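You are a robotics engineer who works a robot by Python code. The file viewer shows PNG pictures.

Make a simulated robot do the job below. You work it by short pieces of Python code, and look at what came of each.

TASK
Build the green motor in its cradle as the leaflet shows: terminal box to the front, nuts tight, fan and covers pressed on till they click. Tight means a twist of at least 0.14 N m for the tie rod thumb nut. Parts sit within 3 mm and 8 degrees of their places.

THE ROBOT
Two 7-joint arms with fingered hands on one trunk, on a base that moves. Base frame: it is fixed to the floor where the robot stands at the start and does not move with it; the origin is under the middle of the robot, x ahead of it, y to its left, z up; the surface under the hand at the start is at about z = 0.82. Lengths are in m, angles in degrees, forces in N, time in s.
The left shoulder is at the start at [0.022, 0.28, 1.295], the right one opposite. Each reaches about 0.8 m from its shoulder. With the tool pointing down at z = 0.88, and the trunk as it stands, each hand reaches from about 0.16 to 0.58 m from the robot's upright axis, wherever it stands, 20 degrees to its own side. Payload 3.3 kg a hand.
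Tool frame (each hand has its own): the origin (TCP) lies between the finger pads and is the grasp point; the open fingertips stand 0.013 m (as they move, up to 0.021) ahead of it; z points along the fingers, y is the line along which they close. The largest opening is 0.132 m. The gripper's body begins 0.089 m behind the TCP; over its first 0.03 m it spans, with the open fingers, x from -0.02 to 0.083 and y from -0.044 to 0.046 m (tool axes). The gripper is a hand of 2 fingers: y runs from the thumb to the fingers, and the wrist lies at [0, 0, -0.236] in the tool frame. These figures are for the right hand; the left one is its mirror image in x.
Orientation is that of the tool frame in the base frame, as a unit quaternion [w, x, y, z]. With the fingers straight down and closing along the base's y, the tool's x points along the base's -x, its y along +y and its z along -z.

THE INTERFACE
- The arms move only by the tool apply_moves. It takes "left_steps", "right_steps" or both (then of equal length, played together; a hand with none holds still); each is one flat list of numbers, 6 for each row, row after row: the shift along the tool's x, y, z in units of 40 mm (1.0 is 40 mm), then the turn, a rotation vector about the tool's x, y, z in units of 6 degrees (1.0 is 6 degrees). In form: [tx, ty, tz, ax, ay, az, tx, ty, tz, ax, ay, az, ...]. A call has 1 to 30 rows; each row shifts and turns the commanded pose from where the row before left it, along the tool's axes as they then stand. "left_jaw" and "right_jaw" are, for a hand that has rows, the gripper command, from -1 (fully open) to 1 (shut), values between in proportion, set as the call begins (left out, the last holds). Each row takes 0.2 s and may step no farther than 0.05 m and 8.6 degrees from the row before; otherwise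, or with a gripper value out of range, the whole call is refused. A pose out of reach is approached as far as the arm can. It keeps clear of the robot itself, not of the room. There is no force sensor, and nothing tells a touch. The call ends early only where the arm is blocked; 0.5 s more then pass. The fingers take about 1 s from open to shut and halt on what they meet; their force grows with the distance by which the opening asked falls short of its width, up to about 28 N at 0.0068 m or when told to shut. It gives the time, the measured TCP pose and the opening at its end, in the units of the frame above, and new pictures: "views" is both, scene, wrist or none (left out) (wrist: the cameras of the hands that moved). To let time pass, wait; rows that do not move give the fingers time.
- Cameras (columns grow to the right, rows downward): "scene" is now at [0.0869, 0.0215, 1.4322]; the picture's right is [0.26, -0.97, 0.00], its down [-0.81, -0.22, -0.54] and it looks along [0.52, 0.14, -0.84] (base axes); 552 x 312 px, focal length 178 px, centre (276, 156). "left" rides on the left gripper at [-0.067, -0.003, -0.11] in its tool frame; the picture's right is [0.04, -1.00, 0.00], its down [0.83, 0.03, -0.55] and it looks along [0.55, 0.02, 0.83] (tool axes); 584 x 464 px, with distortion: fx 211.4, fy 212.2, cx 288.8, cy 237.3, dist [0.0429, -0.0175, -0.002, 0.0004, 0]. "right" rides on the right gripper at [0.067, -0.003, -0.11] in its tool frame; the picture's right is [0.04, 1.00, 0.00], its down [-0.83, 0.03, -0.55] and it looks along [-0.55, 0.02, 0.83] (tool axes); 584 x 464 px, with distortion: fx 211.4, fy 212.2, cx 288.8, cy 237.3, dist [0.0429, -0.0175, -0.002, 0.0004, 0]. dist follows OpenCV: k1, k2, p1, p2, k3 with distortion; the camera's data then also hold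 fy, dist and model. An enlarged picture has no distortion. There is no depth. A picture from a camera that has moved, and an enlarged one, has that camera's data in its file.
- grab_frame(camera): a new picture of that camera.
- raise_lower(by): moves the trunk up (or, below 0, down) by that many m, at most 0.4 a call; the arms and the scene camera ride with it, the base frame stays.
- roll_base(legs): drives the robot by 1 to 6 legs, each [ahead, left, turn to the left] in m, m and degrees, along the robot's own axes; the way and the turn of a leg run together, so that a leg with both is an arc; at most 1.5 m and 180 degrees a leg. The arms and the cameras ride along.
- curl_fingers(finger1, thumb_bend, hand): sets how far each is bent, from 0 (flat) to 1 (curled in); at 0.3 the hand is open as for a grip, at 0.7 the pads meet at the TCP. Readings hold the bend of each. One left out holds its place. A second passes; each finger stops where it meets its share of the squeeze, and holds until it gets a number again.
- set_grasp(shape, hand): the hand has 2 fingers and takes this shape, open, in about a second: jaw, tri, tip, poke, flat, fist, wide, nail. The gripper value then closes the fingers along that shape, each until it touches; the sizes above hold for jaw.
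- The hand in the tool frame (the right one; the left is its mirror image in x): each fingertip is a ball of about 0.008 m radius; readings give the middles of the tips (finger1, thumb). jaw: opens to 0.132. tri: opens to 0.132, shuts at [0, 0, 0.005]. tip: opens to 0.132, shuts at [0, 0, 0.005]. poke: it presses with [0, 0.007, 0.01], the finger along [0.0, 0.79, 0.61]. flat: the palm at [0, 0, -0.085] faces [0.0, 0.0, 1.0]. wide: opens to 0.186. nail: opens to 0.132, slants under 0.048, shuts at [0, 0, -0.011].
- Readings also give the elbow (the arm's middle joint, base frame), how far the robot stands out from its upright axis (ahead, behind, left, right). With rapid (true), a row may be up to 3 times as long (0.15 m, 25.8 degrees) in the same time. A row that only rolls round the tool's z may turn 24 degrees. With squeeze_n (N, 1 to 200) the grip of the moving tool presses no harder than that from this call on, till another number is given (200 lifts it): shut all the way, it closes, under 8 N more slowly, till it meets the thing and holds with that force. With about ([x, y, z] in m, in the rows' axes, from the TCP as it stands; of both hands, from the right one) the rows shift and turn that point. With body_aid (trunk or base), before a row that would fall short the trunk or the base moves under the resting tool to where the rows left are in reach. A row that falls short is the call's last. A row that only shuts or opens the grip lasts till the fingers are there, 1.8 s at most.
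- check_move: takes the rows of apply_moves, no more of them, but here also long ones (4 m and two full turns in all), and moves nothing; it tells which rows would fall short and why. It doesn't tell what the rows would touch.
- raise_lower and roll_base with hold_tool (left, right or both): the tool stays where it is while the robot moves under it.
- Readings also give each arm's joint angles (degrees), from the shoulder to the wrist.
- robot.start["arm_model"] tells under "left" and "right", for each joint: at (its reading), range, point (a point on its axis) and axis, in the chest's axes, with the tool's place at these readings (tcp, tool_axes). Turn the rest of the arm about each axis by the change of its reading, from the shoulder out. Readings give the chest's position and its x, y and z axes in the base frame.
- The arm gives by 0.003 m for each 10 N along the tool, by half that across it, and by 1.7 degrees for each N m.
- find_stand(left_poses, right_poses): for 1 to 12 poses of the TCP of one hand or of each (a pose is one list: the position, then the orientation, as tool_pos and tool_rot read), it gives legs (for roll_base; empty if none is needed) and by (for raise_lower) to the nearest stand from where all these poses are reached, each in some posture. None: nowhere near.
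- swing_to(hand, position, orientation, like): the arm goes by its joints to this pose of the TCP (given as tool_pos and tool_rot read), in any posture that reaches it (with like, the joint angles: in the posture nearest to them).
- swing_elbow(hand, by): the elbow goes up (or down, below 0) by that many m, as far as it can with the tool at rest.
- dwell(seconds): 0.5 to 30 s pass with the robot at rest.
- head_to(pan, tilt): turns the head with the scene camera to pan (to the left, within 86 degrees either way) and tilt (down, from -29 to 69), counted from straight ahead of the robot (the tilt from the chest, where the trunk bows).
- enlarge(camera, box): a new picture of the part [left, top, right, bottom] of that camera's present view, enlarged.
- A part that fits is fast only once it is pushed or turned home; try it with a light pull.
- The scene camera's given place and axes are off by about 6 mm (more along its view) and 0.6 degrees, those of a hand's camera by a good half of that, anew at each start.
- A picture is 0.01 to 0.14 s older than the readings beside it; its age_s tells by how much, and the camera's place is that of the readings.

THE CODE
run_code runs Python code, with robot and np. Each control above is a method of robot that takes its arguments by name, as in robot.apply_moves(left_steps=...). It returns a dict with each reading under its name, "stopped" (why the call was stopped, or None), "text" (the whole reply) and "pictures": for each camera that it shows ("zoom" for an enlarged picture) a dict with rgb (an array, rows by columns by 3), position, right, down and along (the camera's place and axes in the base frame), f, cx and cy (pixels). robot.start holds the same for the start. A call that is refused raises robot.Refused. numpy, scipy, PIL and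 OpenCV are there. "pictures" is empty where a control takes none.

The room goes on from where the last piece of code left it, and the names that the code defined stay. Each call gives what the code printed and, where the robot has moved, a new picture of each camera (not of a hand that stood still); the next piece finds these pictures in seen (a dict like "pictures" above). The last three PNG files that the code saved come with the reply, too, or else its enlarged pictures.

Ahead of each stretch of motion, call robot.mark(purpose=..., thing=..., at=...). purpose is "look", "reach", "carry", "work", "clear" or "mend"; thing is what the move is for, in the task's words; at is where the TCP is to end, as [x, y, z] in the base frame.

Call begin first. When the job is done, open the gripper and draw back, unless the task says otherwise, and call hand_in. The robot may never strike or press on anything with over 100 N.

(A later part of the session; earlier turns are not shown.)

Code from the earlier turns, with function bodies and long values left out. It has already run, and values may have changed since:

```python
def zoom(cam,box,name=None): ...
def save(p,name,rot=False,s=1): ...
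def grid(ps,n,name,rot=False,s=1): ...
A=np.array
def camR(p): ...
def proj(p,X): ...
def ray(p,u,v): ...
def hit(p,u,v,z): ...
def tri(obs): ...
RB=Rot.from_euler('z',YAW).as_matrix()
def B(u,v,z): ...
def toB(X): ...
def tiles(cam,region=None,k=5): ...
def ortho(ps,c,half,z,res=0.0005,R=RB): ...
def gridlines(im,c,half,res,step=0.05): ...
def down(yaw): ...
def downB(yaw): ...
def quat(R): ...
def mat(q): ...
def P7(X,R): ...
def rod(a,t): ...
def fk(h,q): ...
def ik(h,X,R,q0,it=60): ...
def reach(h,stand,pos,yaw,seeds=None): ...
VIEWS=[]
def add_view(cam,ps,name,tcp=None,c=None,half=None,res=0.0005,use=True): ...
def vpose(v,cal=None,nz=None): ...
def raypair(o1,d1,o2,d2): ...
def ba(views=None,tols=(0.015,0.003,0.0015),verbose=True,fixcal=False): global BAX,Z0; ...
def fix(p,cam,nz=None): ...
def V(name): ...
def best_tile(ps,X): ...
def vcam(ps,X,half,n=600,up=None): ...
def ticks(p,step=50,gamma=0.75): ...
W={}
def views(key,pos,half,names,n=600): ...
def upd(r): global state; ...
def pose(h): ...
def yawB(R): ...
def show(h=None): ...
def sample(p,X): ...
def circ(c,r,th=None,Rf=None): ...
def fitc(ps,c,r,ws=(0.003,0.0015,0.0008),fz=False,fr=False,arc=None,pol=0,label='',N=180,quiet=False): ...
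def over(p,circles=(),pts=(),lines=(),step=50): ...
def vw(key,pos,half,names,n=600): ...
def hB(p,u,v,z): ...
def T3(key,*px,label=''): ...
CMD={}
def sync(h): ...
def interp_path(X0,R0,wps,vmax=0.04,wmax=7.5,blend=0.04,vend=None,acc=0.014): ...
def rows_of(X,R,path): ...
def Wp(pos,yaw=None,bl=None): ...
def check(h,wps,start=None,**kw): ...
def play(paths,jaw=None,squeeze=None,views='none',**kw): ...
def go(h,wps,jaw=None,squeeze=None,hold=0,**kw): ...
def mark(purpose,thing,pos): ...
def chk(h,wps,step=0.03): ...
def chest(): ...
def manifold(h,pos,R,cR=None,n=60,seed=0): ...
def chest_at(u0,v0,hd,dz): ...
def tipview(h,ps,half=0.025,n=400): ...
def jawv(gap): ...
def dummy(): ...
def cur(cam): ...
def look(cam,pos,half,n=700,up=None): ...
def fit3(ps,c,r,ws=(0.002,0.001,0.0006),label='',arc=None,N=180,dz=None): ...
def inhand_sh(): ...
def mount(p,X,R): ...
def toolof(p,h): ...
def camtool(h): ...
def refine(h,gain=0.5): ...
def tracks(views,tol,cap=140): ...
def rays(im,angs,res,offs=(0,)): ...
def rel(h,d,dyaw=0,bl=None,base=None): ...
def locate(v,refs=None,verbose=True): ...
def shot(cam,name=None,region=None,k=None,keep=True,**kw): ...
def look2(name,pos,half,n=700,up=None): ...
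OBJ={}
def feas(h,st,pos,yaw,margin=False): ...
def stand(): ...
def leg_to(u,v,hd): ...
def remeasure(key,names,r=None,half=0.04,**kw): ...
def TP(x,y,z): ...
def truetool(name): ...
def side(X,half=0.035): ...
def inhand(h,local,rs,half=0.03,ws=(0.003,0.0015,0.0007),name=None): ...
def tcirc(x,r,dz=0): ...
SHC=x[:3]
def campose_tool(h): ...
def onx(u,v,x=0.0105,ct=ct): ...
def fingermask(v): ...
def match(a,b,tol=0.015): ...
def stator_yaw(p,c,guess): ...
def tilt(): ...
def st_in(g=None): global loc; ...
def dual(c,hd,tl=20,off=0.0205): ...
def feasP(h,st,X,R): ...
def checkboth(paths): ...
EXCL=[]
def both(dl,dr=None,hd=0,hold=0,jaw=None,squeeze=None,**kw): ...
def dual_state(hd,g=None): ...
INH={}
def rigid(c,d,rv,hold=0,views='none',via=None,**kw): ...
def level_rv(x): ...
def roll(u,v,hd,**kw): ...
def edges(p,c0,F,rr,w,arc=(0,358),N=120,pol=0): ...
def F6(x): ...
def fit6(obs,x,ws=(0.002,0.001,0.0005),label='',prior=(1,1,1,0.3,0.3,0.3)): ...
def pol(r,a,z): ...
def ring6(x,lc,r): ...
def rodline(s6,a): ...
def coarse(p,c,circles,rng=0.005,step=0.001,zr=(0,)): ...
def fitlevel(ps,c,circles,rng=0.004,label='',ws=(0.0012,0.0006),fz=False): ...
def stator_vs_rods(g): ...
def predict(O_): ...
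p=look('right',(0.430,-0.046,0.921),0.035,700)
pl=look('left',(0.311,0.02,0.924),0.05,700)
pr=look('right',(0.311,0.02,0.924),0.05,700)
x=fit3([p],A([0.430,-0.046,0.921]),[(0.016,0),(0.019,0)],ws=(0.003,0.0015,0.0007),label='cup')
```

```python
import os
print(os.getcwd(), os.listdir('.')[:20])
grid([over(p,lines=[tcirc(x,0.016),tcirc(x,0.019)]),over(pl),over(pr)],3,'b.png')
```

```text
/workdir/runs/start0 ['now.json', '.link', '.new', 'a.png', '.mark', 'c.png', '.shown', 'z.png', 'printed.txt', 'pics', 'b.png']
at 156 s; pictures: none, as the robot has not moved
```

View /workdir/runs/start0/b.png

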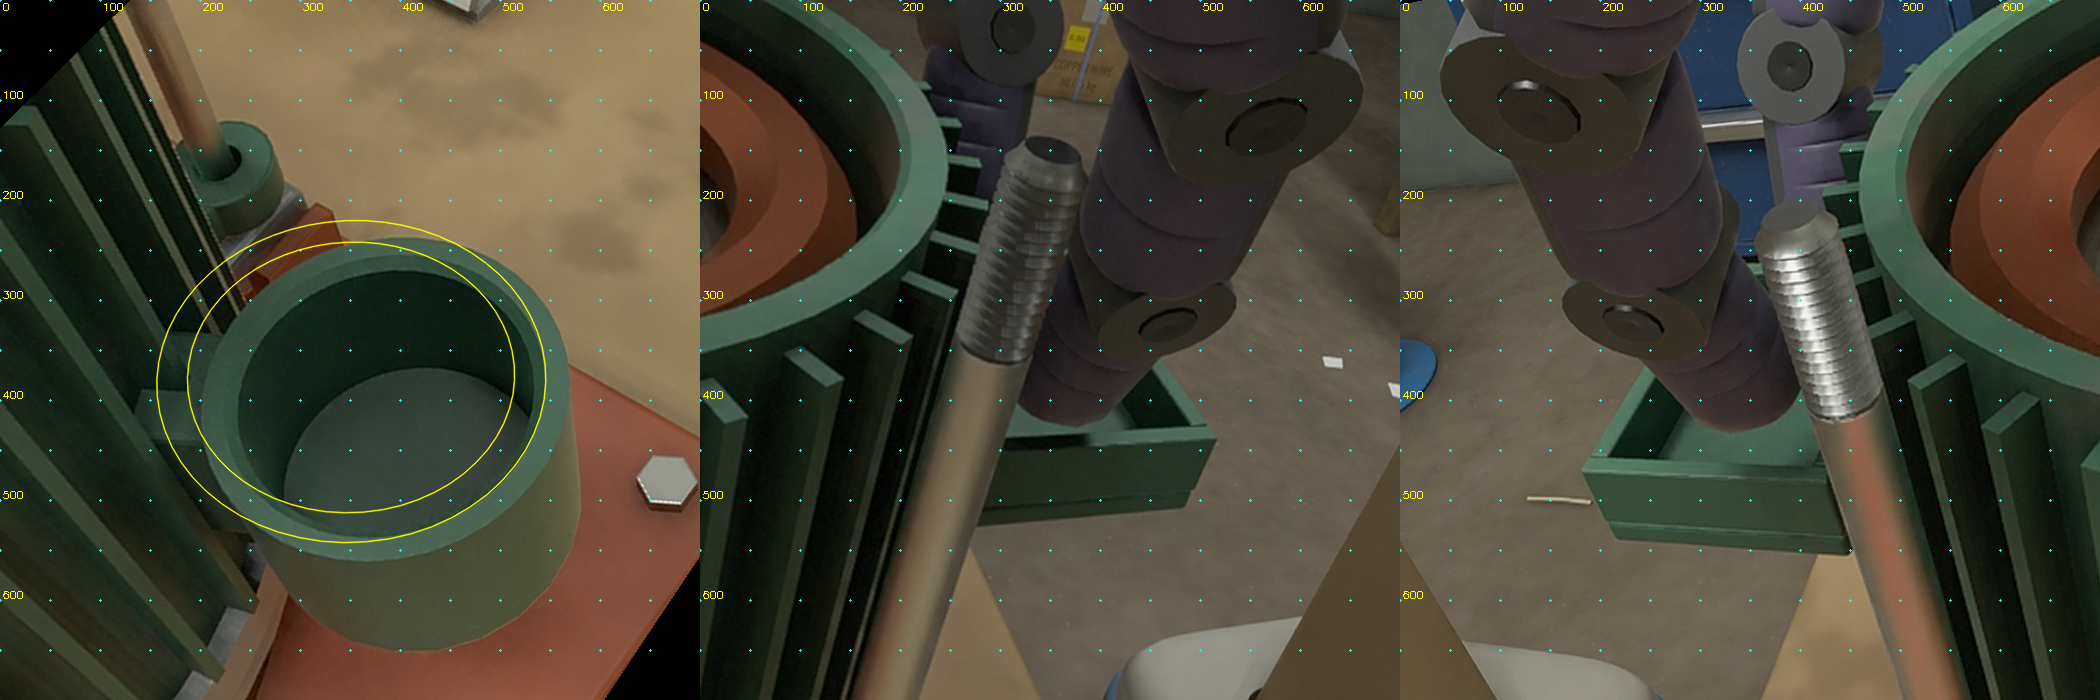

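```python
CUP0=p; BOXL0=pl; BOXR0=pr
for z in (0.915,0.918,0.921):
    c=hB(p,386,400,z); x=fitc([p],c,0.0192,fz=True,fr=False,ws=(0.0015,0.0007),label='z%.3f'%z); d=x[:2]-SHC[:2]; print('   r %.4f ang %.1f'%(np.hypot(*d),np.degrees(np.arctan2(d[1],d[0]))))
tasks=[('right','cap',(0.385,-0.371,0.865),117),('right','cup',(0.43,-0.05,0.95),117),('right','cupup',(0.43,-0.05,1.0),117),('right','block',(0.335,-0.345,0.835),90),('right','box',(0.311,0.02,0.92),90),('right','box',(0.311,0.02,0.92),0),('right','cover',(0.53,-0.68,0.83),0),('right','cover',(0.53,-0.68,0.83),90),('left','red',(0.312,0.312,0.83),180),('left','cup',(0.43,-0.05,0.96),210),('left','cup',(0.43,-0.05,0.96),120),('right','rotor',(0.503,-0.171,0.97),0),('right','rotor up',(0.39,0.02,1.11),0)]
for st in [(0.021,0.011,0,0),(0.07,-0.02,0,0),(0.07,-0.14,0,0),(0.09,-0.16,0,0),(0.09,-0.12,0,-0.05)]:
    print(st,' '.join('%s:%.0f'%(n,feas(h,st,ps,y)[1]*1e3) for h,n,ps,y in tasks))
```

```text
z0.915 c [ 0.4306 -0.0482  0.915 ] dia 0.0385 med 0.02 inl 1.00 n 180
   r 0.0795 ang -58.7
z0.918 c [ 0.4295 -0.0498  0.918 ] dia 0.0375 med 0.02 inl 1.00 n 180
   r 0.0803 ang -59.9
z0.921 c [ 0.4285 -0.0514  0.921 ] dia 0.0364 med 0.02 inl 1.00 n 180
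   r 0.0812 ang -61.1
(0.021, 0.011, 0, 0) cap:0 cup:0 cupup:0 block:0 box:0 box:0 cover:122 cover:112 red:0 cup:28 cup:28 rotor:0 rotor up:0
(0.07, -0.02, 0, 0) cap:0 cup:0 cupup:0 block:0 box:0 box:0 cover:71 cover:70 red:0 cup:0 cup:0 rotor:0 rotor up:0
(0.07, -0.14, 0, 0) cap:0 cup:33 cupup:32 block:0 box:71 box:72 cover:9 cover:9 red:0 cup:0 cup:0 rotor:0 rotor up:71
(0.09, -0.16, 0, 0) cap:0 cup:42 cupup:41 block:0 box:86 box:86 cover:0 cover:0 red:0 cup:0 cup:0 rotor:0 rotor up:83
(0.09, -0.12, 0, -0.05) cap:0 cup:16 cupup:15 block:0 box:62 box:62 cover:0 cover:0 red:0 cup:0 cup:0 rotor:0 rotor up:56
at 156 s; pictures: none, as the robot has not moved
```

```python
CUP=A([0.4297,-0.0495,0.9175])
import itertools,time
tasks=[('right','cover',(0.53,-0.68,0.825),45),('right','box',(0.311,0.02,0.92),90),('right','boxup',(0.311,0.02,0.99),90),('right','cap',(0.385,-0.371,0.865),117),('right','cup',(0.43,-0.05,0.95),117),('right','block',(0.335,-0.345,0.83),90),('left','red',(0.312,0.312,0.83),180),('left','cup',(0.43,-0.05,0.96),210),('right','rotor',(0.503,-0.171,0.97),0),('right','rotor up',(0.39,0.02,1.11),0),('right','nut',(0.335,-0.595,0.83),0),('right','cowl',(0.665,-0.31,0.85),0)]
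t0=time.time()
for st in itertools.product((0.10,),(-0.02,-0.06),(-10,0,10),(0,-0.08,-0.15)):
    print(st,' '.join('%s:%.0f'%(n,feas(h,st,ps,y)[1]*1e3) for h,n,ps,y in tasks))
print(time.time()-t0)
```

```text
(0.1, -0.02, -10, 0) cover:91 box:26 boxup:26 cap:0 cup:0 block:0 red:0 cup:0 rotor:0 rotor up:21 nut:0 cowl:80
(0.1, -0.02, -10, -0.08) cover:79 box:26 boxup:25 cap:0 cup:0 block:0 red:21 cup:0 rotor:0 rotor up:20 nut:0 cowl:61
(0.1, -0.02, -10, -0.15) cover:73 box:25 boxup:6 cap:0 cup:0 block:0 red:51 cup:0 rotor:0 rotor up:19 nut:0 cowl:61
(0.1, -0.02, 0, 0) cover:50 box:4 boxup:3 cap:0 cup:0 block:0 red:0 cup:0 rotor:0 rotor up:0 nut:0 cowl:39
(0.1, -0.02, 0, -0.08) cover:39 box:2 boxup:0 cap:0 cup:0 block:0 red:0 cup:0 rotor:0 rotor up:0 nut:999 cowl:29
(0.1, -0.02, 0, -0.15) cover:37 box:0 boxup:0 cap:0 cup:0 block:7 red:21 cup:0 rotor:0 rotor up:0 nut:159 cowl:26
(0.1, -0.02, 10, 0) cover:12 box:0 boxup:0 cap:0 cup:0 block:0 red:0 cup:25 rotor:0 rotor up:0 nut:999 cowl:0
(0.1, -0.02, 10, -0.08) cover:4 box:0 boxup:0 cap:0 cup:0 block:10 red:0 cup:23 rotor:0 rotor up:0 nut:999 cowl:0
(0.1, -0.02, 10, -0.15) cover:16 box:0 boxup:0 cap:7 cup:0 block:39 red:0 cup:23 rotor:0 rotor up:0 nut:268 cowl:0
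(0.1, -0.06, -10, 0) cover:69 box:50 boxup:51 cap:0 cup:14 block:0 red:0 cup:0 rotor:0 rotor up:47 nut:0 cowl:75
(0.1, -0.06, -10, -0.08) cover:53 box:51 boxup:48 cap:0 cup:11 block:0 red:999 cup:0 rotor:0 rotor up:46 nut:0 cowl:61
(0.1, -0.06, -10, -0.15) cover:48 box:48 boxup:37 cap:0 cup:11 block:0 red:47 cup:0 rotor:0 rotor up:44 nut:0 cowl:83
(0.1, -0.06, 0, 0) cover:27 box:26 boxup:26 cap:0 cup:0 block:0 red:0 cup:0 rotor:0 rotor up:15 nut:0 cowl:44
(0.1, -0.06, 0, -0.08) cover:16 box:26 boxup:30 cap:0 cup:0 block:0 red:0 cup:0 rotor:0 rotor up:16 nut:999 cowl:29
(0.1, -0.06, 0, -0.15) cover:15 box:30 boxup:9 cap:0 cup:0 block:10 red:12 cup:0 rotor:0 rotor up:16 nut:156 cowl:28
(0.1, -0.06, 10, 0) cover:0 box:3 boxup:2 cap:0 cup:0 block:0 red:0 cup:1 rotor:0 rotor up:0 nut:999 cowl:0
(0.1, -0.06, 10, -0.08) cover:0 box:1 boxup:0 cap:0 cup:0 block:15 red:0 cup:0 rotor:0 rotor up:0 nut:999 cowl:0
(0.1, -0.06, 10, -0.15) cover:0 box:0 boxup:0 cap:14 cup:0 block:44 red:0 cup:0 rotor:0 rotor up:0 nut:237 cowl:0
9.009731769561768
at 156 s; pictures: none, as the robot has not moved
```

```python
ps=vw('blk',(0.335,-0.345,0.828),0.035,['p0_right','s2_right','start_right'],500)
ps2=vw('cap',(0.385,-0.371,0.855),0.045,['p0_right','s2_right','start_right'],500)
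grid([over(q) for q in ps+ps2],3,'a.png')
ps=[vcam(V(k),B(0.64,0.26,0.95),0.25,1300) for k in ['f0_left']]
save(ps[0],'b.png')
```

```text
at 156 s; pictures: a.png, b.png
```

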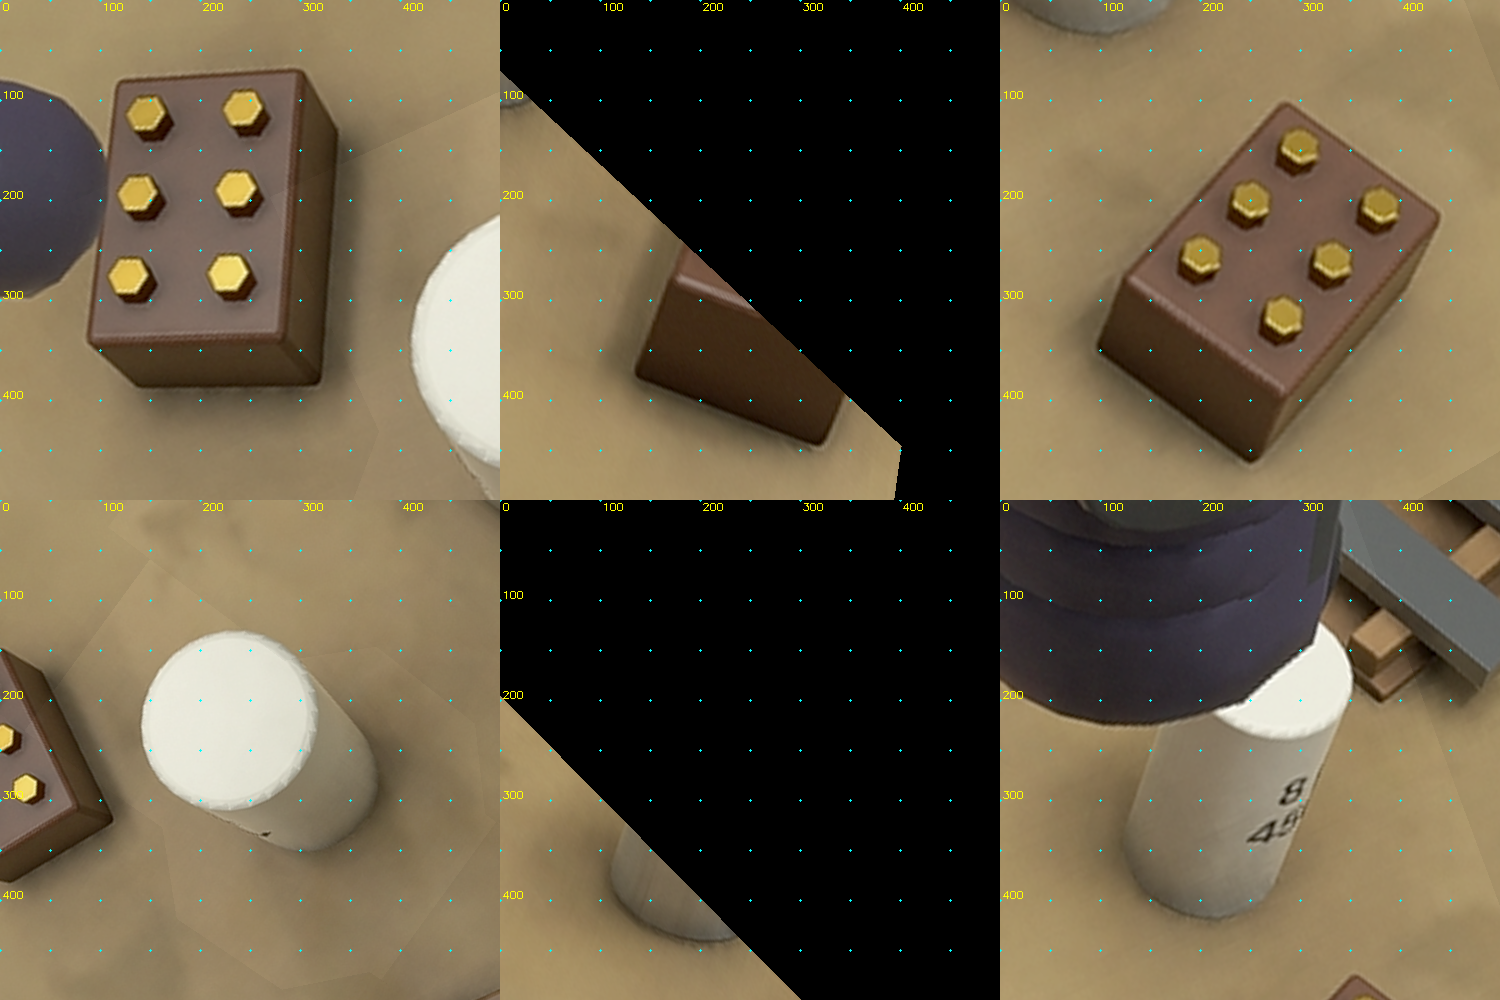

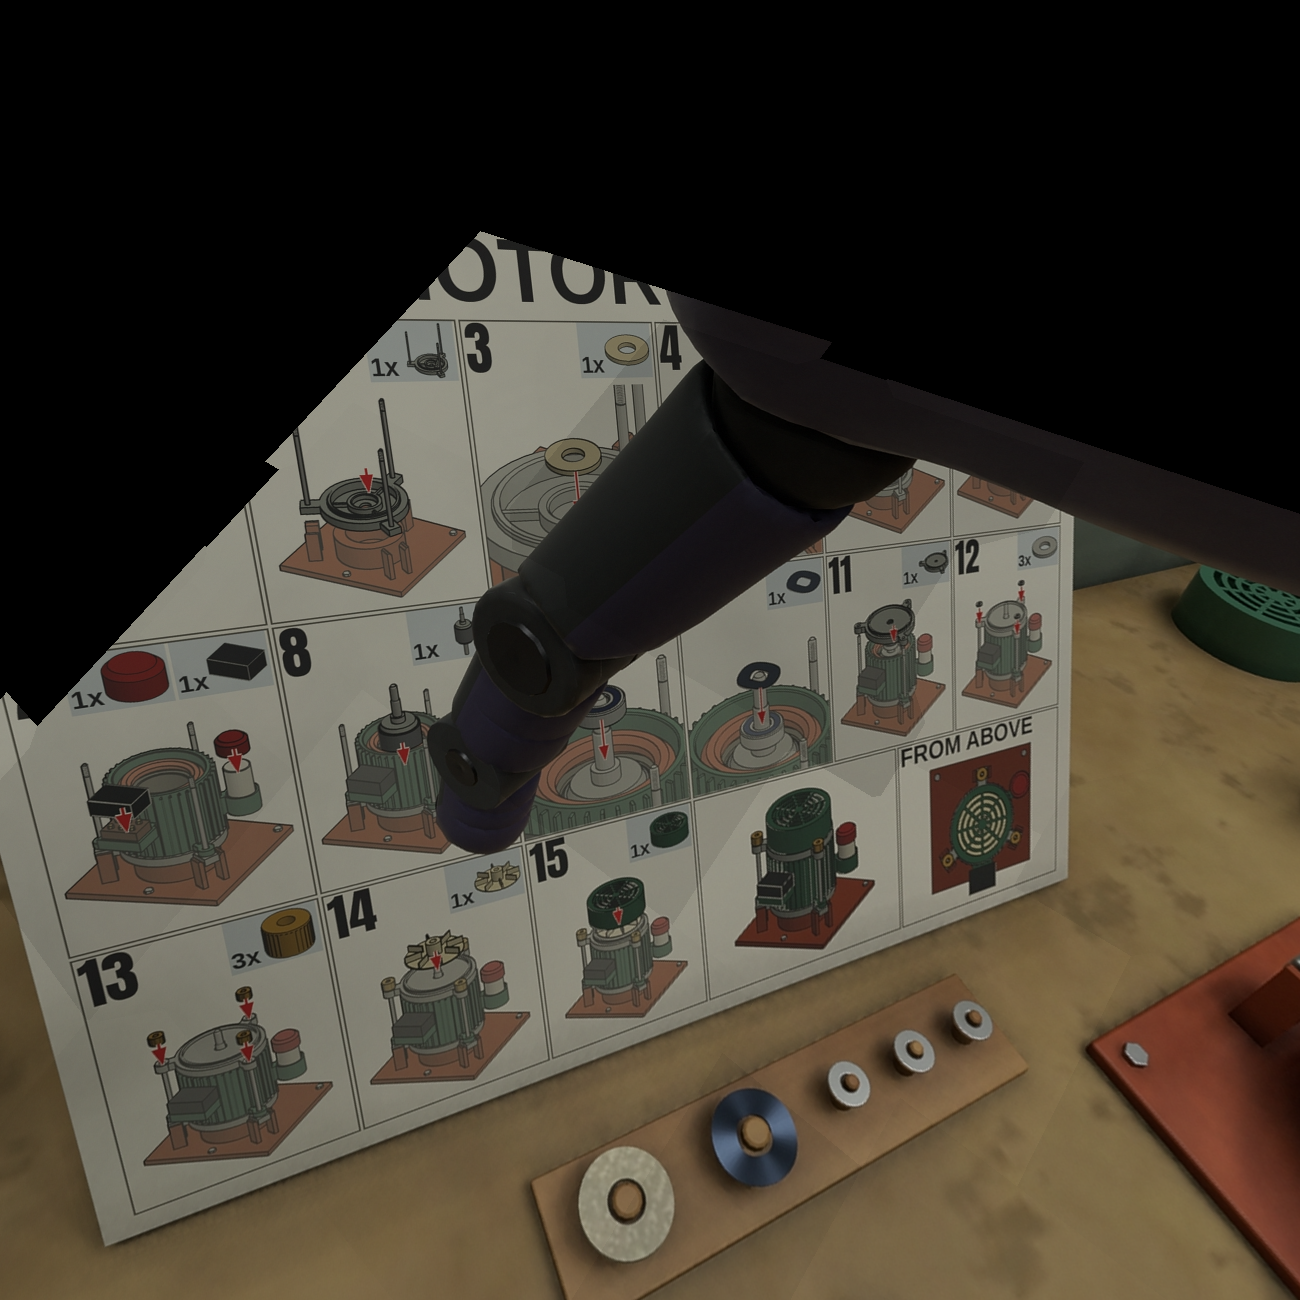

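```python
a=T3('blk',(117,80),None,(1285,101),label='a'); b=T3('blk',(303,69),None,(1441,211),label='b'); c=T3('blk',(280,338),None,(1286,396),label='c'); d=T3('blk',(88,342),(678,273),(1125,277),label='d')
T3('blk',(321,384),(822,446),(1253,463),label='c bottom'); T3('blk',(137,387),(636,374),(1097,347),label='d bottom')
for s1,s2 in [((147,114),(1299,148)),((243,108),(1380,205)),((229,275),(1281,317)),((129,277),(1199,256))]: T3('blk',s1,None,s2,label='stud')
cen=(a+b+c+d)/4; L=((a+b)-(c+d))/2; Wd=((b+c)-(a+d))/2
print(cen,np.linalg.norm(L),np.linalg.norm(Wd),np.degrees(np.arctan2(L[1],L[0])),np.degrees(np.arctan2(Wd[1],Wd[0])))
ps=vw('red',(0.312,0.312,0.828),0.03,['f0_left','b0_left','st0_left','f1_left','start_left','s1_left'],500)
grid([over(q) for q in ps],3,'a.png')
```

```text
a [ 0.3337 -0.3397  0.873 ] [3.11 3.11]
b [ 0.3311 -0.3398  0.8597] [19.54 19.54]
c [ 0.3264 -0.3486  0.7945] [4.18 4.18]
d [ 0.3343 -0.3459  0.8214] [26.02  9.38 17.31]
c bottom [ 0.3235 -0.3508  0.7828] [10.52 11.2   4.84]
d bottom [ 0.3344 -0.3459  0.8002] [26.25  9.8  17.02]
stud [ 0.332  -0.3406  0.8632] [0.81 0.81]
stud [ 0.3305 -0.3406  0.8555] [11.07 11.07]
stud [ 0.3279 -0.3457  0.8179] [0.96 0.96]
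stud [ 0.3294 -0.345   0.8308] [11.94 11.94]
[ 0.3314 -0.3435  0.8371] 0.05895381858182926 0.020819714277872676 74.7635451637188 -165.19913827760112
at 156 s; pictures: a.png
```

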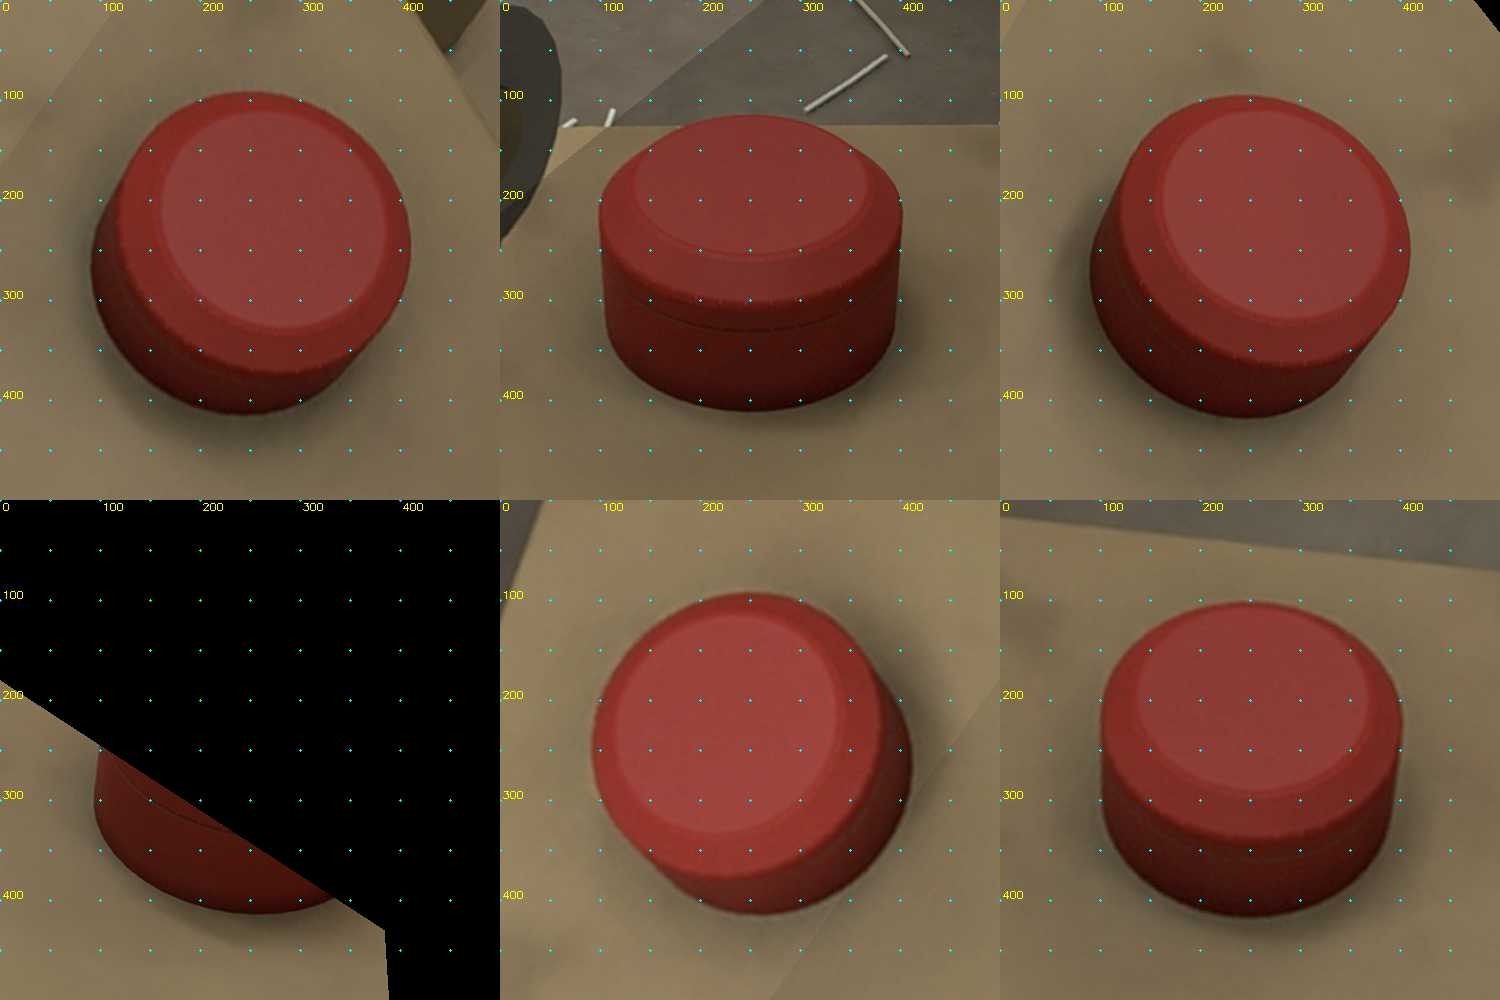

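```python
a=T3('blk',(117,80),None,(1286,396),label='a'); b=T3('blk',(303,69),None,(1125,277),label='b'); c=T3('blk',(280,338),None,(1285,101),label='c'); d=T3('blk',(88,342),None,(1441,211),label='d')
for s1,s2 in [((147,114),(1281,317)),((243,108),(1199,256)),((229,275),(1299,148)),((129,277),(1380,205))]: T3('blk',s1,None,s2,label='stud')
cen=(a+b+c+d)/4; L=((a+b)-(c+d))/2; Wd=((b+c)-(a+d))/2
print(cen,np.linalg.norm(L),np.linalg.norm(Wd),np.degrees(np.arctan2(L[1],L[0])),np.degrees(np.arctan2(Wd[1],Wd[0])))
ps=[W['red'][i] for i in (0,1,2,4,5)]
t=T3('red',(273,219),(750,184),(1275,214),None,(725,723),(1252,696),label='red top')
x=fitc(ps,t,0.0132,ws=(0.001,0.0005),label='top')
x2=fitc(ps,t-[0,0,0.004],0.0177,ws=(0.001,0.0005),label='shoulder')
grid([over(q,[x,x2,np.r_[x2[:2],0.818,x2[3]]]) for q in ps],3,'a.png')
```

```text
a [ 0.3144 -0.3243  0.8386] [0.19 0.19]
b [ 0.3417 -0.322   0.8385] [0.19 0.19]
c [ 0.345  -0.361   0.8384] [0.01 0.01]
d [ 0.3183 -0.3636  0.8387] [0.1 0.1]
stud [ 0.3219 -0.3312  0.8423] [0.03 0.03]
stud [ 0.3358 -0.3299  0.8424] [0.06 0.06]
stud [ 0.3378 -0.354   0.8421] [0.06 0.06]
stud [ 0.324  -0.3553  0.8425] [0.06 0.06]
[ 0.3299 -0.3427  0.8386] 0.039285537469441544 0.027147959654372545 95.23279092360349 5.211199839832587
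red top [0.3116 0.3119 0.8377] [0.03 0.14 0.07 0.05 0.22]
top c [0.3117 0.3119 0.8381] dia 0.0271 med 0.08 inl 0.98 n 893
shoulder c [0.3118 0.312  0.8343] dia 0.0356 med 0.12 inl 0.90 n 798
at 156 s; pictures: a.png
```

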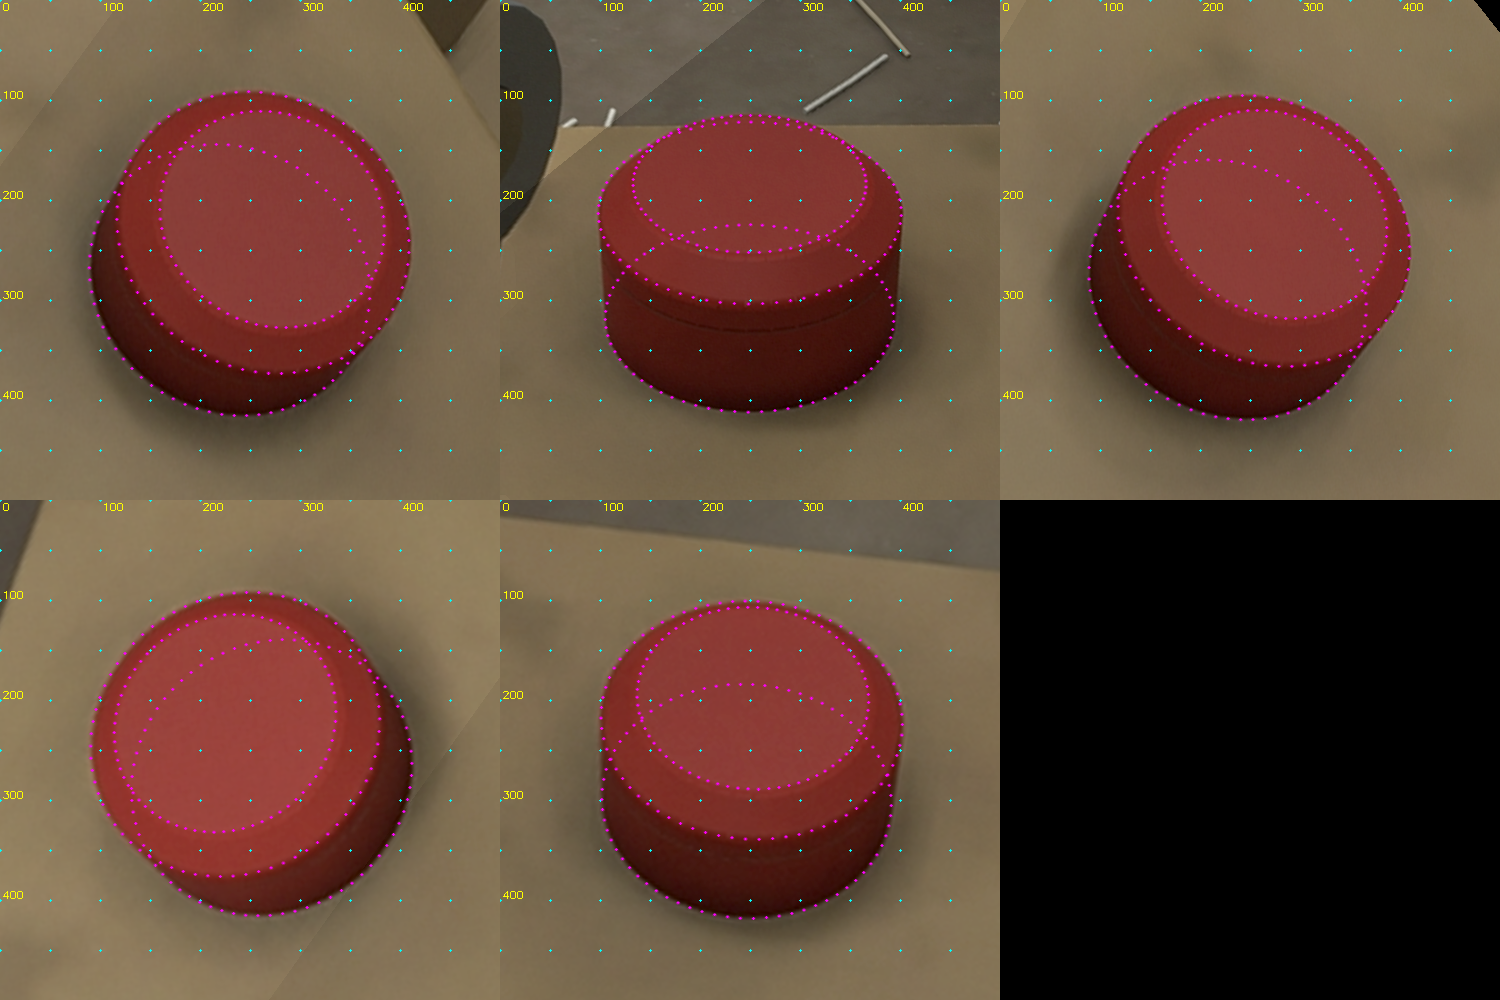

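```python
BLK=dict(c=A([0.3299,-0.3427,0.8386]),yaw=95.2); RED=A([0.3118,0.312,0.8381])
for h in CMD: sync(h); refine(h,0.6)
def back(h,d,bl=0.02):
    X,R=CMD[h]; return (X-d*R[:,2],R,bl)
pL=interp_path(*CMD['left'],[back('left',0.078,0.015),Wp((0.35,0.19,1.025),105,0.04),Wp((0.312,0.312,0.93),120)])
pR=interp_path(*CMD['right'],[back('right',0.078,0.015),Wp((0.385,-0.24,1.025),108,0.05),Wp((0.385,-0.371,0.925),117)])
print(len(pL),len(pR))
if checkboth({'left':pL,'right':pR}):
    mark('reach','capacitor',(0.385,-0.371,0.925))
    r=play({'left':pL,'right':pR})
    dummy()
```

```text
12 14
every row is in reach
left err mm [-0.6   0.02  2.  ] deg [ 0.05  0.25 -0.18]
left B [0.3114 0.312  0.932 ] yaw 119.82 lean [-0.25  0.05] gap 0.1199 q [ 100.   46. -121.  127.  -67.   -8.   16.] tips [-0.0009  0.0674  0.006  -0.0004 -0.067   0.0045] t 158.9
right err mm [ 0.34 -2.03 -0.3 ] deg [0.07 0.09 0.05]
right B [ 0.3853 -0.373   0.9247] yaw 117.05 lean [-0.09  0.07] gap 0.1182 q [ 102.   53. -124.  103.  -64.    1.  -68.] tips [ 0.0005  0.067   0.0048 -0.0002 -0.0669  0.0047] t 158.9
at 159 s; pictures: scene, right, left, z.png
```

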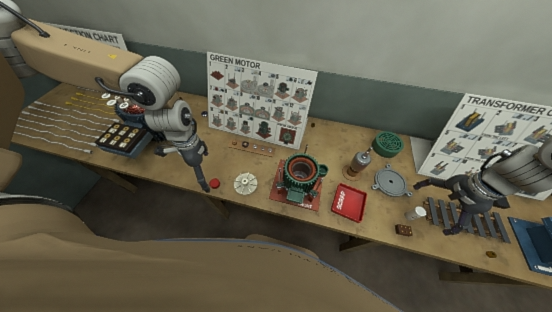

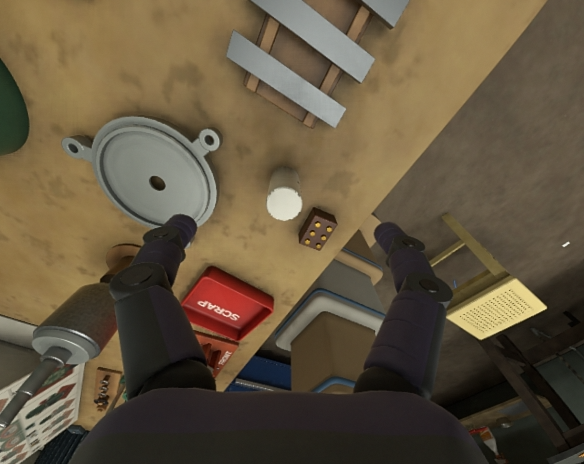

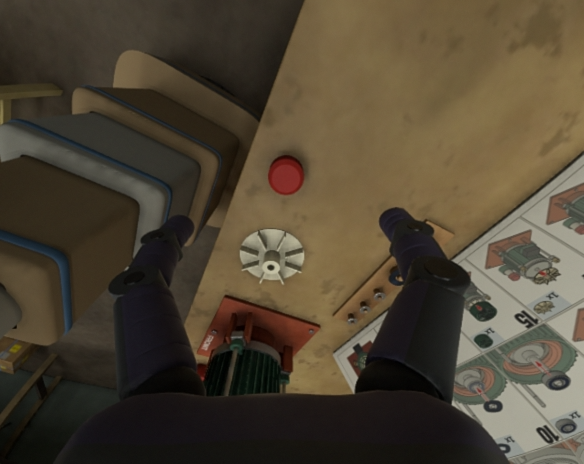

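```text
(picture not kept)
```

```python
print(EXCL)
EXCL=[(A([0.3893,0.0197]),0.13),(A([0.3965,0.4386]),0.12),(A([0.3942,0.3509]),0.03),(A([0.504,0.3155]),0.025)]+[e for e in EXCL]
for cam in ('right','left','scene'): shot(cam,'e1_'+cam)
for h in CMD: refine(h)
p=look2('e1_right',(0.385,-0.371,0.86),0.04,600)
x=fitc([p],OBJ['cap'][:3],0.0151,fz=True,label='cap')
print('true tool',truetool('e1_right')[0],'cmd',toB(CMD['right'][0]),'cam',camtool('right')[0])
ps=look2('e1_scene',(0.36,0.0,0.92),0.11,800)
grid([over(p,[x]),over(ps,[np.r_[CUP,0.0188],np.r_[SHC[:2],0.960,0.0519]])],2,'a.png')
```

```text
[]
locate e1_right feat 255 pts 87 nz(B mm) [0.15 0.01 0.93] [ 0.04  0.07 -0.01] sd [0.17 0.18 0.17 0.04 0.03 0.02]
locate e1_left feat 122 pts 40 nz(B mm) [ 0.59 -0.43 -0.04] [-0.01 -0.03 -0.07] sd [0.24 0.27 0.25 0.04 0.05 0.03]
locate e1_scene feat 2945 pts 638 nz(B mm) [ 0.1   0.02 -0.06] [-0.   -0.01  0.01] sd [0.17 0.11 0.13 0.01 0.02 0.  ]
cap c [ 0.3872 -0.3713  0.8768] dia 0.0299 med 0.07 inl 0.88 n 178
true tool [ 0.3851 -0.3721  0.9246] cmd [ 0.3851 -0.3718  0.9246] cam [ 0.385  -0.3722  0.9236]
at 159 s; pictures: a.png
```

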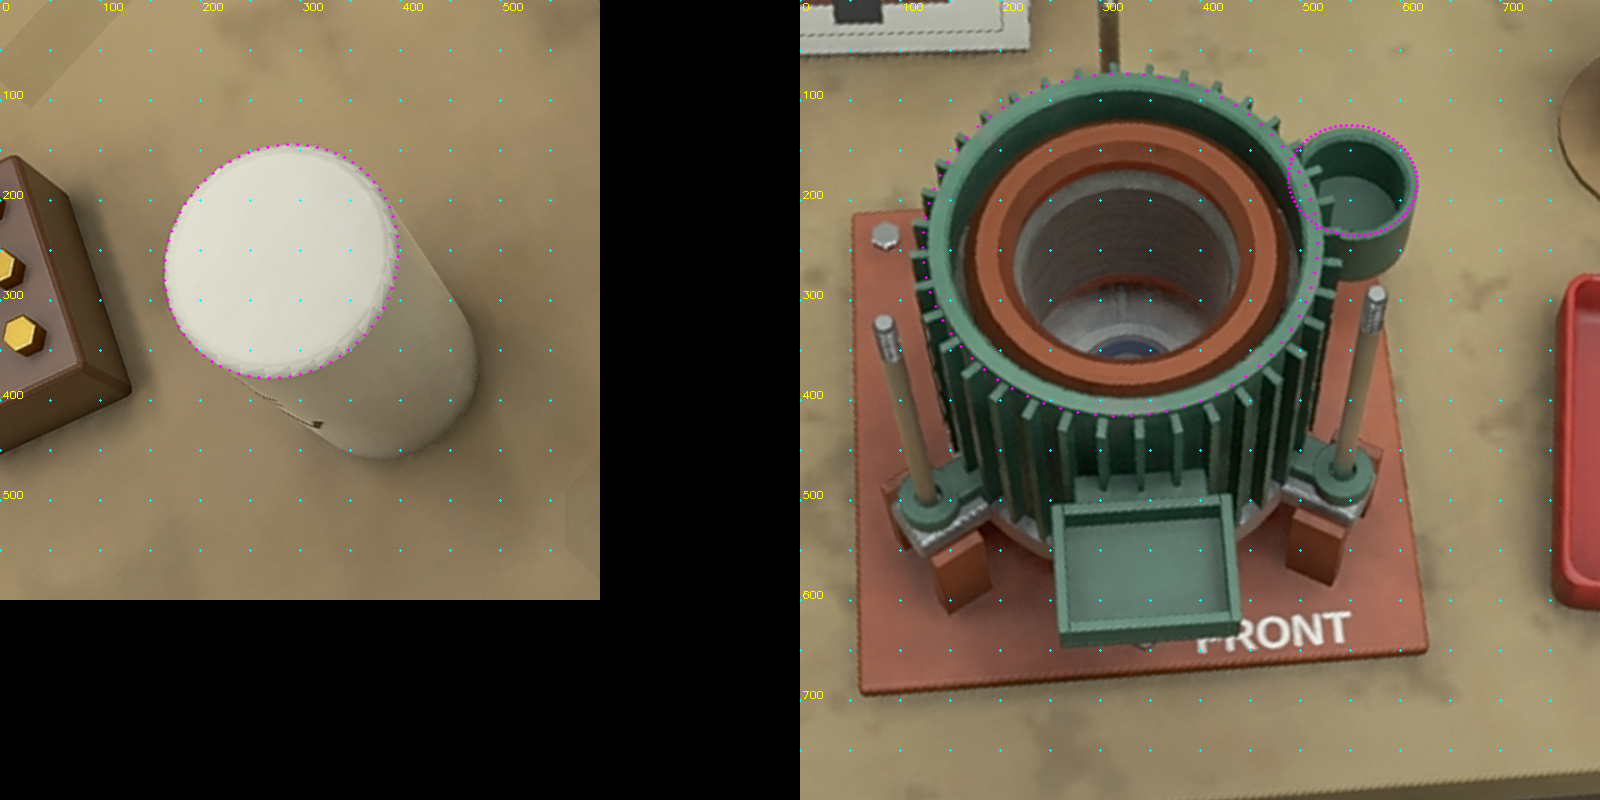

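```python
print(fitc([p],np.r_[x[:2],0.819],0.015,fz=True,fr=True,arc=(-100,-20),ws=(0.0015,0.0007),label='bottom'))
CAPX=x[:3].copy()
mark('reach','capacitor',(CAPX[0],CAPX[1],0.867))
r=go('right',[Wp((CAPX[0],CAPX[1],0.867),117)],jaw=jawv(0.046),vmax=0.016,acc=0.008)
X,R=camtool('right'); p=look('right',CAPX,0.03,600); x=fitc([p],CAPX,0.0150,fz=False,fr=True,label='cap'); print('tool',X,'cap in tool',R.T@RB@(x[:3]-X))
dummy()
```

```text
bottom c [ 0.387  -0.3708  0.819 ] dia 0.0300 med 0.07 inl 0.73 n 180
[ 0.387  -0.3708  0.819   0.015 ]
right err mm [-1.37 -0.84  0.8 ] deg [0.07 0.09 0.05]
right B [ 0.3858 -0.3721  0.8678] yaw 117.05 lean [-0.09  0.07] gap 0.0539 q [  91.   50. -122.   96.  -58.   -3.  -72.] tips [ 0.0001  0.0318  0.0047 -0.0005 -0.0382  0.0046] t 160.3
cap c [ 0.3881 -0.3713  0.8766] dia 0.0300 med 0.03 inl 0.97 n 175
tool [ 0.3865 -0.3721  0.868 ] cap in tool [ 0.     -0.0017 -0.0086]
at 160 s; pictures: scene, right, z.png
```

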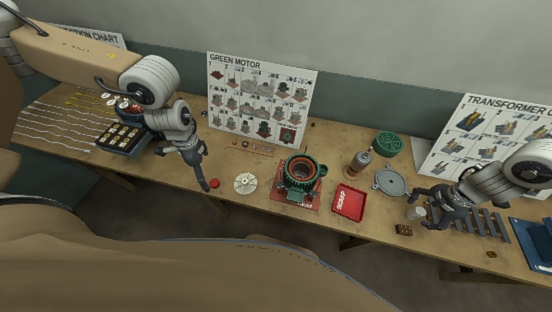

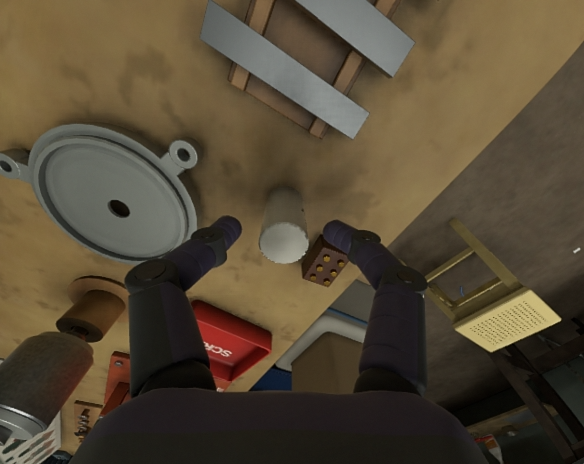

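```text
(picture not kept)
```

```python
X,R=CMD['right']
r=play({'right':[(X+R@A([0,-0.0012,0]),R)]*5},jaw={'right':1},squeeze=14)
CAPC=[(0.0150,0)]
p,x,loc,ax=inhand('right',(0,0,-0.0086),CAPC,ws=(0.002,0.001,0.0006))
X,R=camtool('right'); pb=look('right',(0.387,-0.371,0.845),0.04,600); xb=fitc([pb],A([x[0],x[1],0.819]),0.015,fz=True,fr=True,arc=(-100,-20),ws=(0.0015,0.0007),label='bottom')
save(over(pb,[xb],lines=[tcirc(x,0.015)]),'a.png')
```

```text
right err mm [-1.56 -1.21  0.4 ] deg [ 0.09 -0.07  0.05]
right B [ 0.3867 -0.3719  0.8674] yaw 117.05 lean [0.07 0.09] gap 0.0252 q [  91.   50. -122.   96.  -58.   -3.  -72.] tips [ 0.      0.0185  0.0042 -0.0002 -0.0225  0.004 ] t 161.8
 c [ 0.3889 -0.3719  0.876 ] lean deg (u,v) [-0.01 -0.43] med 0.03 inl 0.98 n 161
in hand [ 0.0011 -0.0014 -0.0091] axis [ 0.0087  0.0016 -1.    ]
bottom c [ 0.3891 -0.3714  0.819 ] dia 0.0300 med 0.13 inl 0.88 n 170
at 162 s; pictures: scene, right, a.png
```

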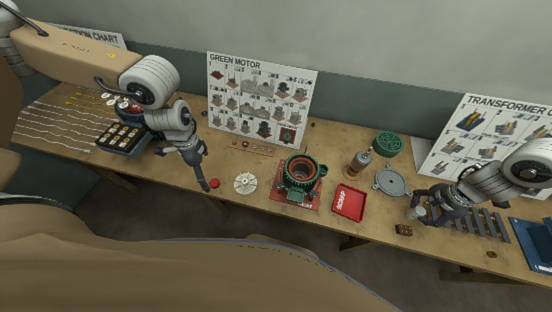

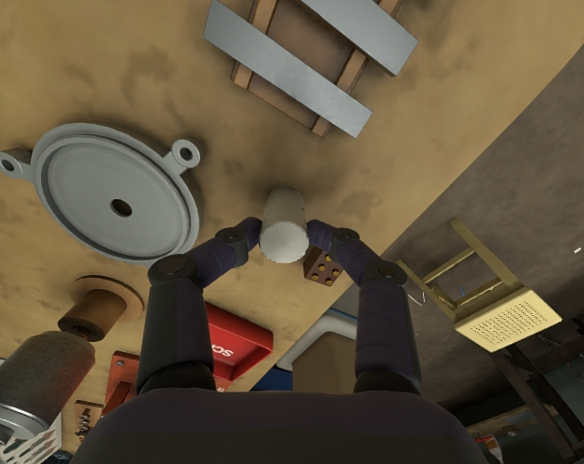

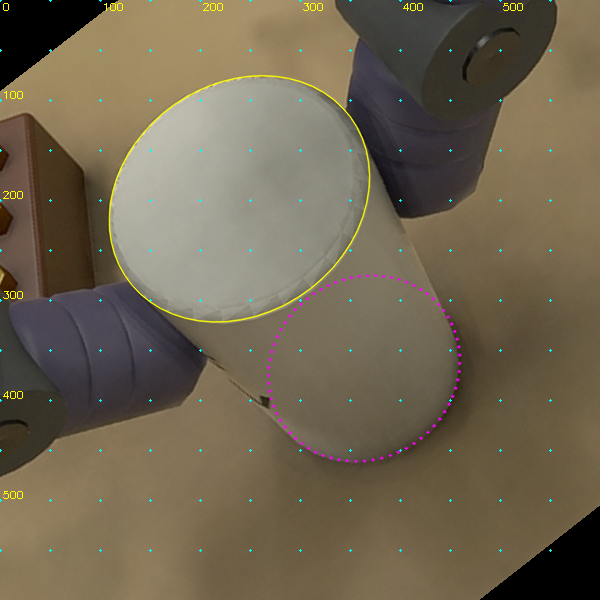

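```python
R=CMD['right'][1]; off=toB(R@A([0.001,-0.0014,0]))
tg=np.r_[CUP[:2]-off[:2],0.976]
mark('carry','capacitor',(tg[0],tg[1],0.945))
X=toB(CMD['right'][0])
r=go('right',[Wp((X[0],X[1],0.93),None,0.04),Wp((0.405,-0.16,0.99),None,0.05),Wp(tg)])
p,x,loc,ax=inhand('right',loc,CAPC,ws=(0.002,0.001,0.0006))
pc=look('right',CUP+[0,0,0.02],0.045,800)
xc=fitc([pc],CUP,0.0188,fz=True,fr=True,arc=(-150,30),ws=(0.002,0.001,0.0006),label='cup')
save(over(pc,[xc],lines=[tcirc(x,0.015),tcirc(x,0.015,-0.0578)]),'a.png')
```

```text
right err mm [-1.6  -1.09  0.1 ] deg [ 0.02 -0.16  0.05]
right B [ 0.4264 -0.0503  0.9761] yaw 117.05 lean [0.16 0.02] gap 0.0251 q [ 100.   -3. -111.   77.  -71.   14.  -36.] tips [ 0.      0.0185  0.0042 -0.0002 -0.0225  0.004 ] t 165.2
 c [ 0.4298 -0.0505  0.9851] lean deg (u,v) [ 0.5  -1.27] med 0.02 inl 0.98 n 164
in hand [ 0.0015 -0.0015 -0.0093] axis [ 0.0242 -0.     -0.9997]
cup c [ 0.4296 -0.0483  0.9175] dia 0.0376 med 0.21 inl 0.59 n 139
at 165 s; pictures: scene, right, a.png
```

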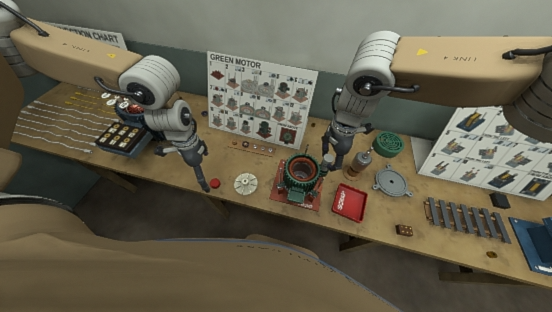

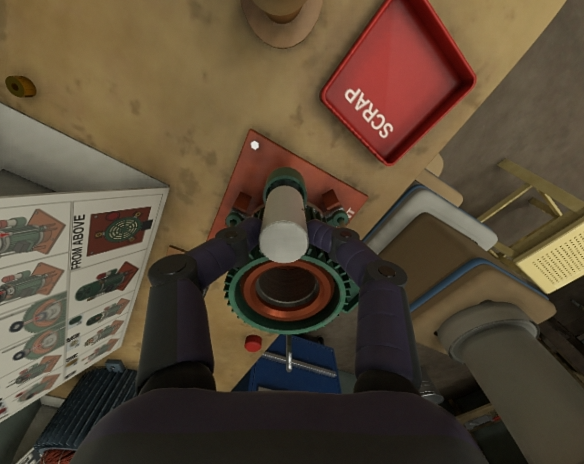

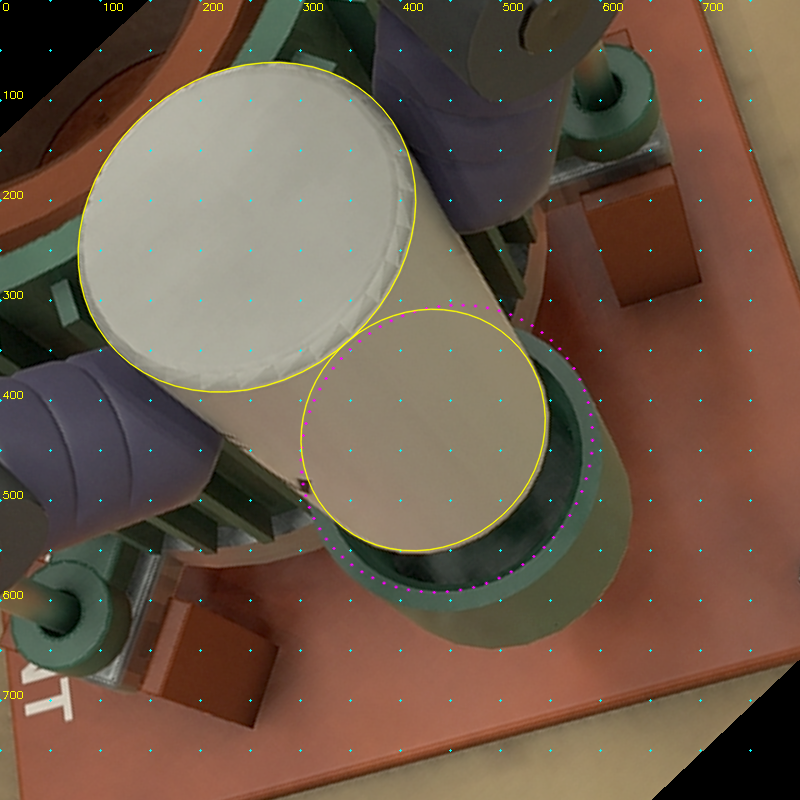

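```python
xc=fitc([pc],CUP+[0.001,-0.0015,0],0.0188,fz=True,fr=True,arc=(-150,20),ws=(0.001,0.0006),label='cup')
xi=fitc([pc],xc[:3],0.0158,fz=True,fr=False,arc=(-130,10),ws=(0.0006,0.0004),label='cup inner')
xb=fitc([pc],A([0.4293,-0.0495,0.9275]),0.015,fz=True,fr=True,arc=(-130,10),ws=(0.001,0.0006),label='foot')
# cup floor from the earlier view
for z in (0.892,0.895,0.898):
    print(z,hB(CUP0,430,368,z)-CUP, np.linalg.norm((hB(CUP0,430,368,z)-CUP)[:2]))
xi0=fitc([CUP0],CUP,0.0158,fz=True,ws=(0.0006,0.0004),label='inner0')
save(over(pc,[xc,xb,xi]),'a.png')
```

```text
cup c [ 0.4302 -0.0508  0.9175] dia 0.0376 med 0.04 inl 0.93 n 179
cup inner c [ 0.4301 -0.0506  0.9175] dia 0.0331 med 0.01 inl 1.00 n 180
foot c [ 0.4297 -0.0498  0.9275] dia 0.0300 med 0.03 inl 1.00 n 179
0.892 [ 0.0146  0.0101 -0.0255] 0.017728470611584494
0.895 [ 0.0134  0.0086 -0.0225] 0.015911158101747785
0.898 [ 0.0122  0.0071 -0.0195] 0.014119949937590347
inner0 c [ 0.4297 -0.0495  0.9175] dia 0.0329 med 0.01 inl 1.00 n 140
at 165 s; pictures: a.png
```

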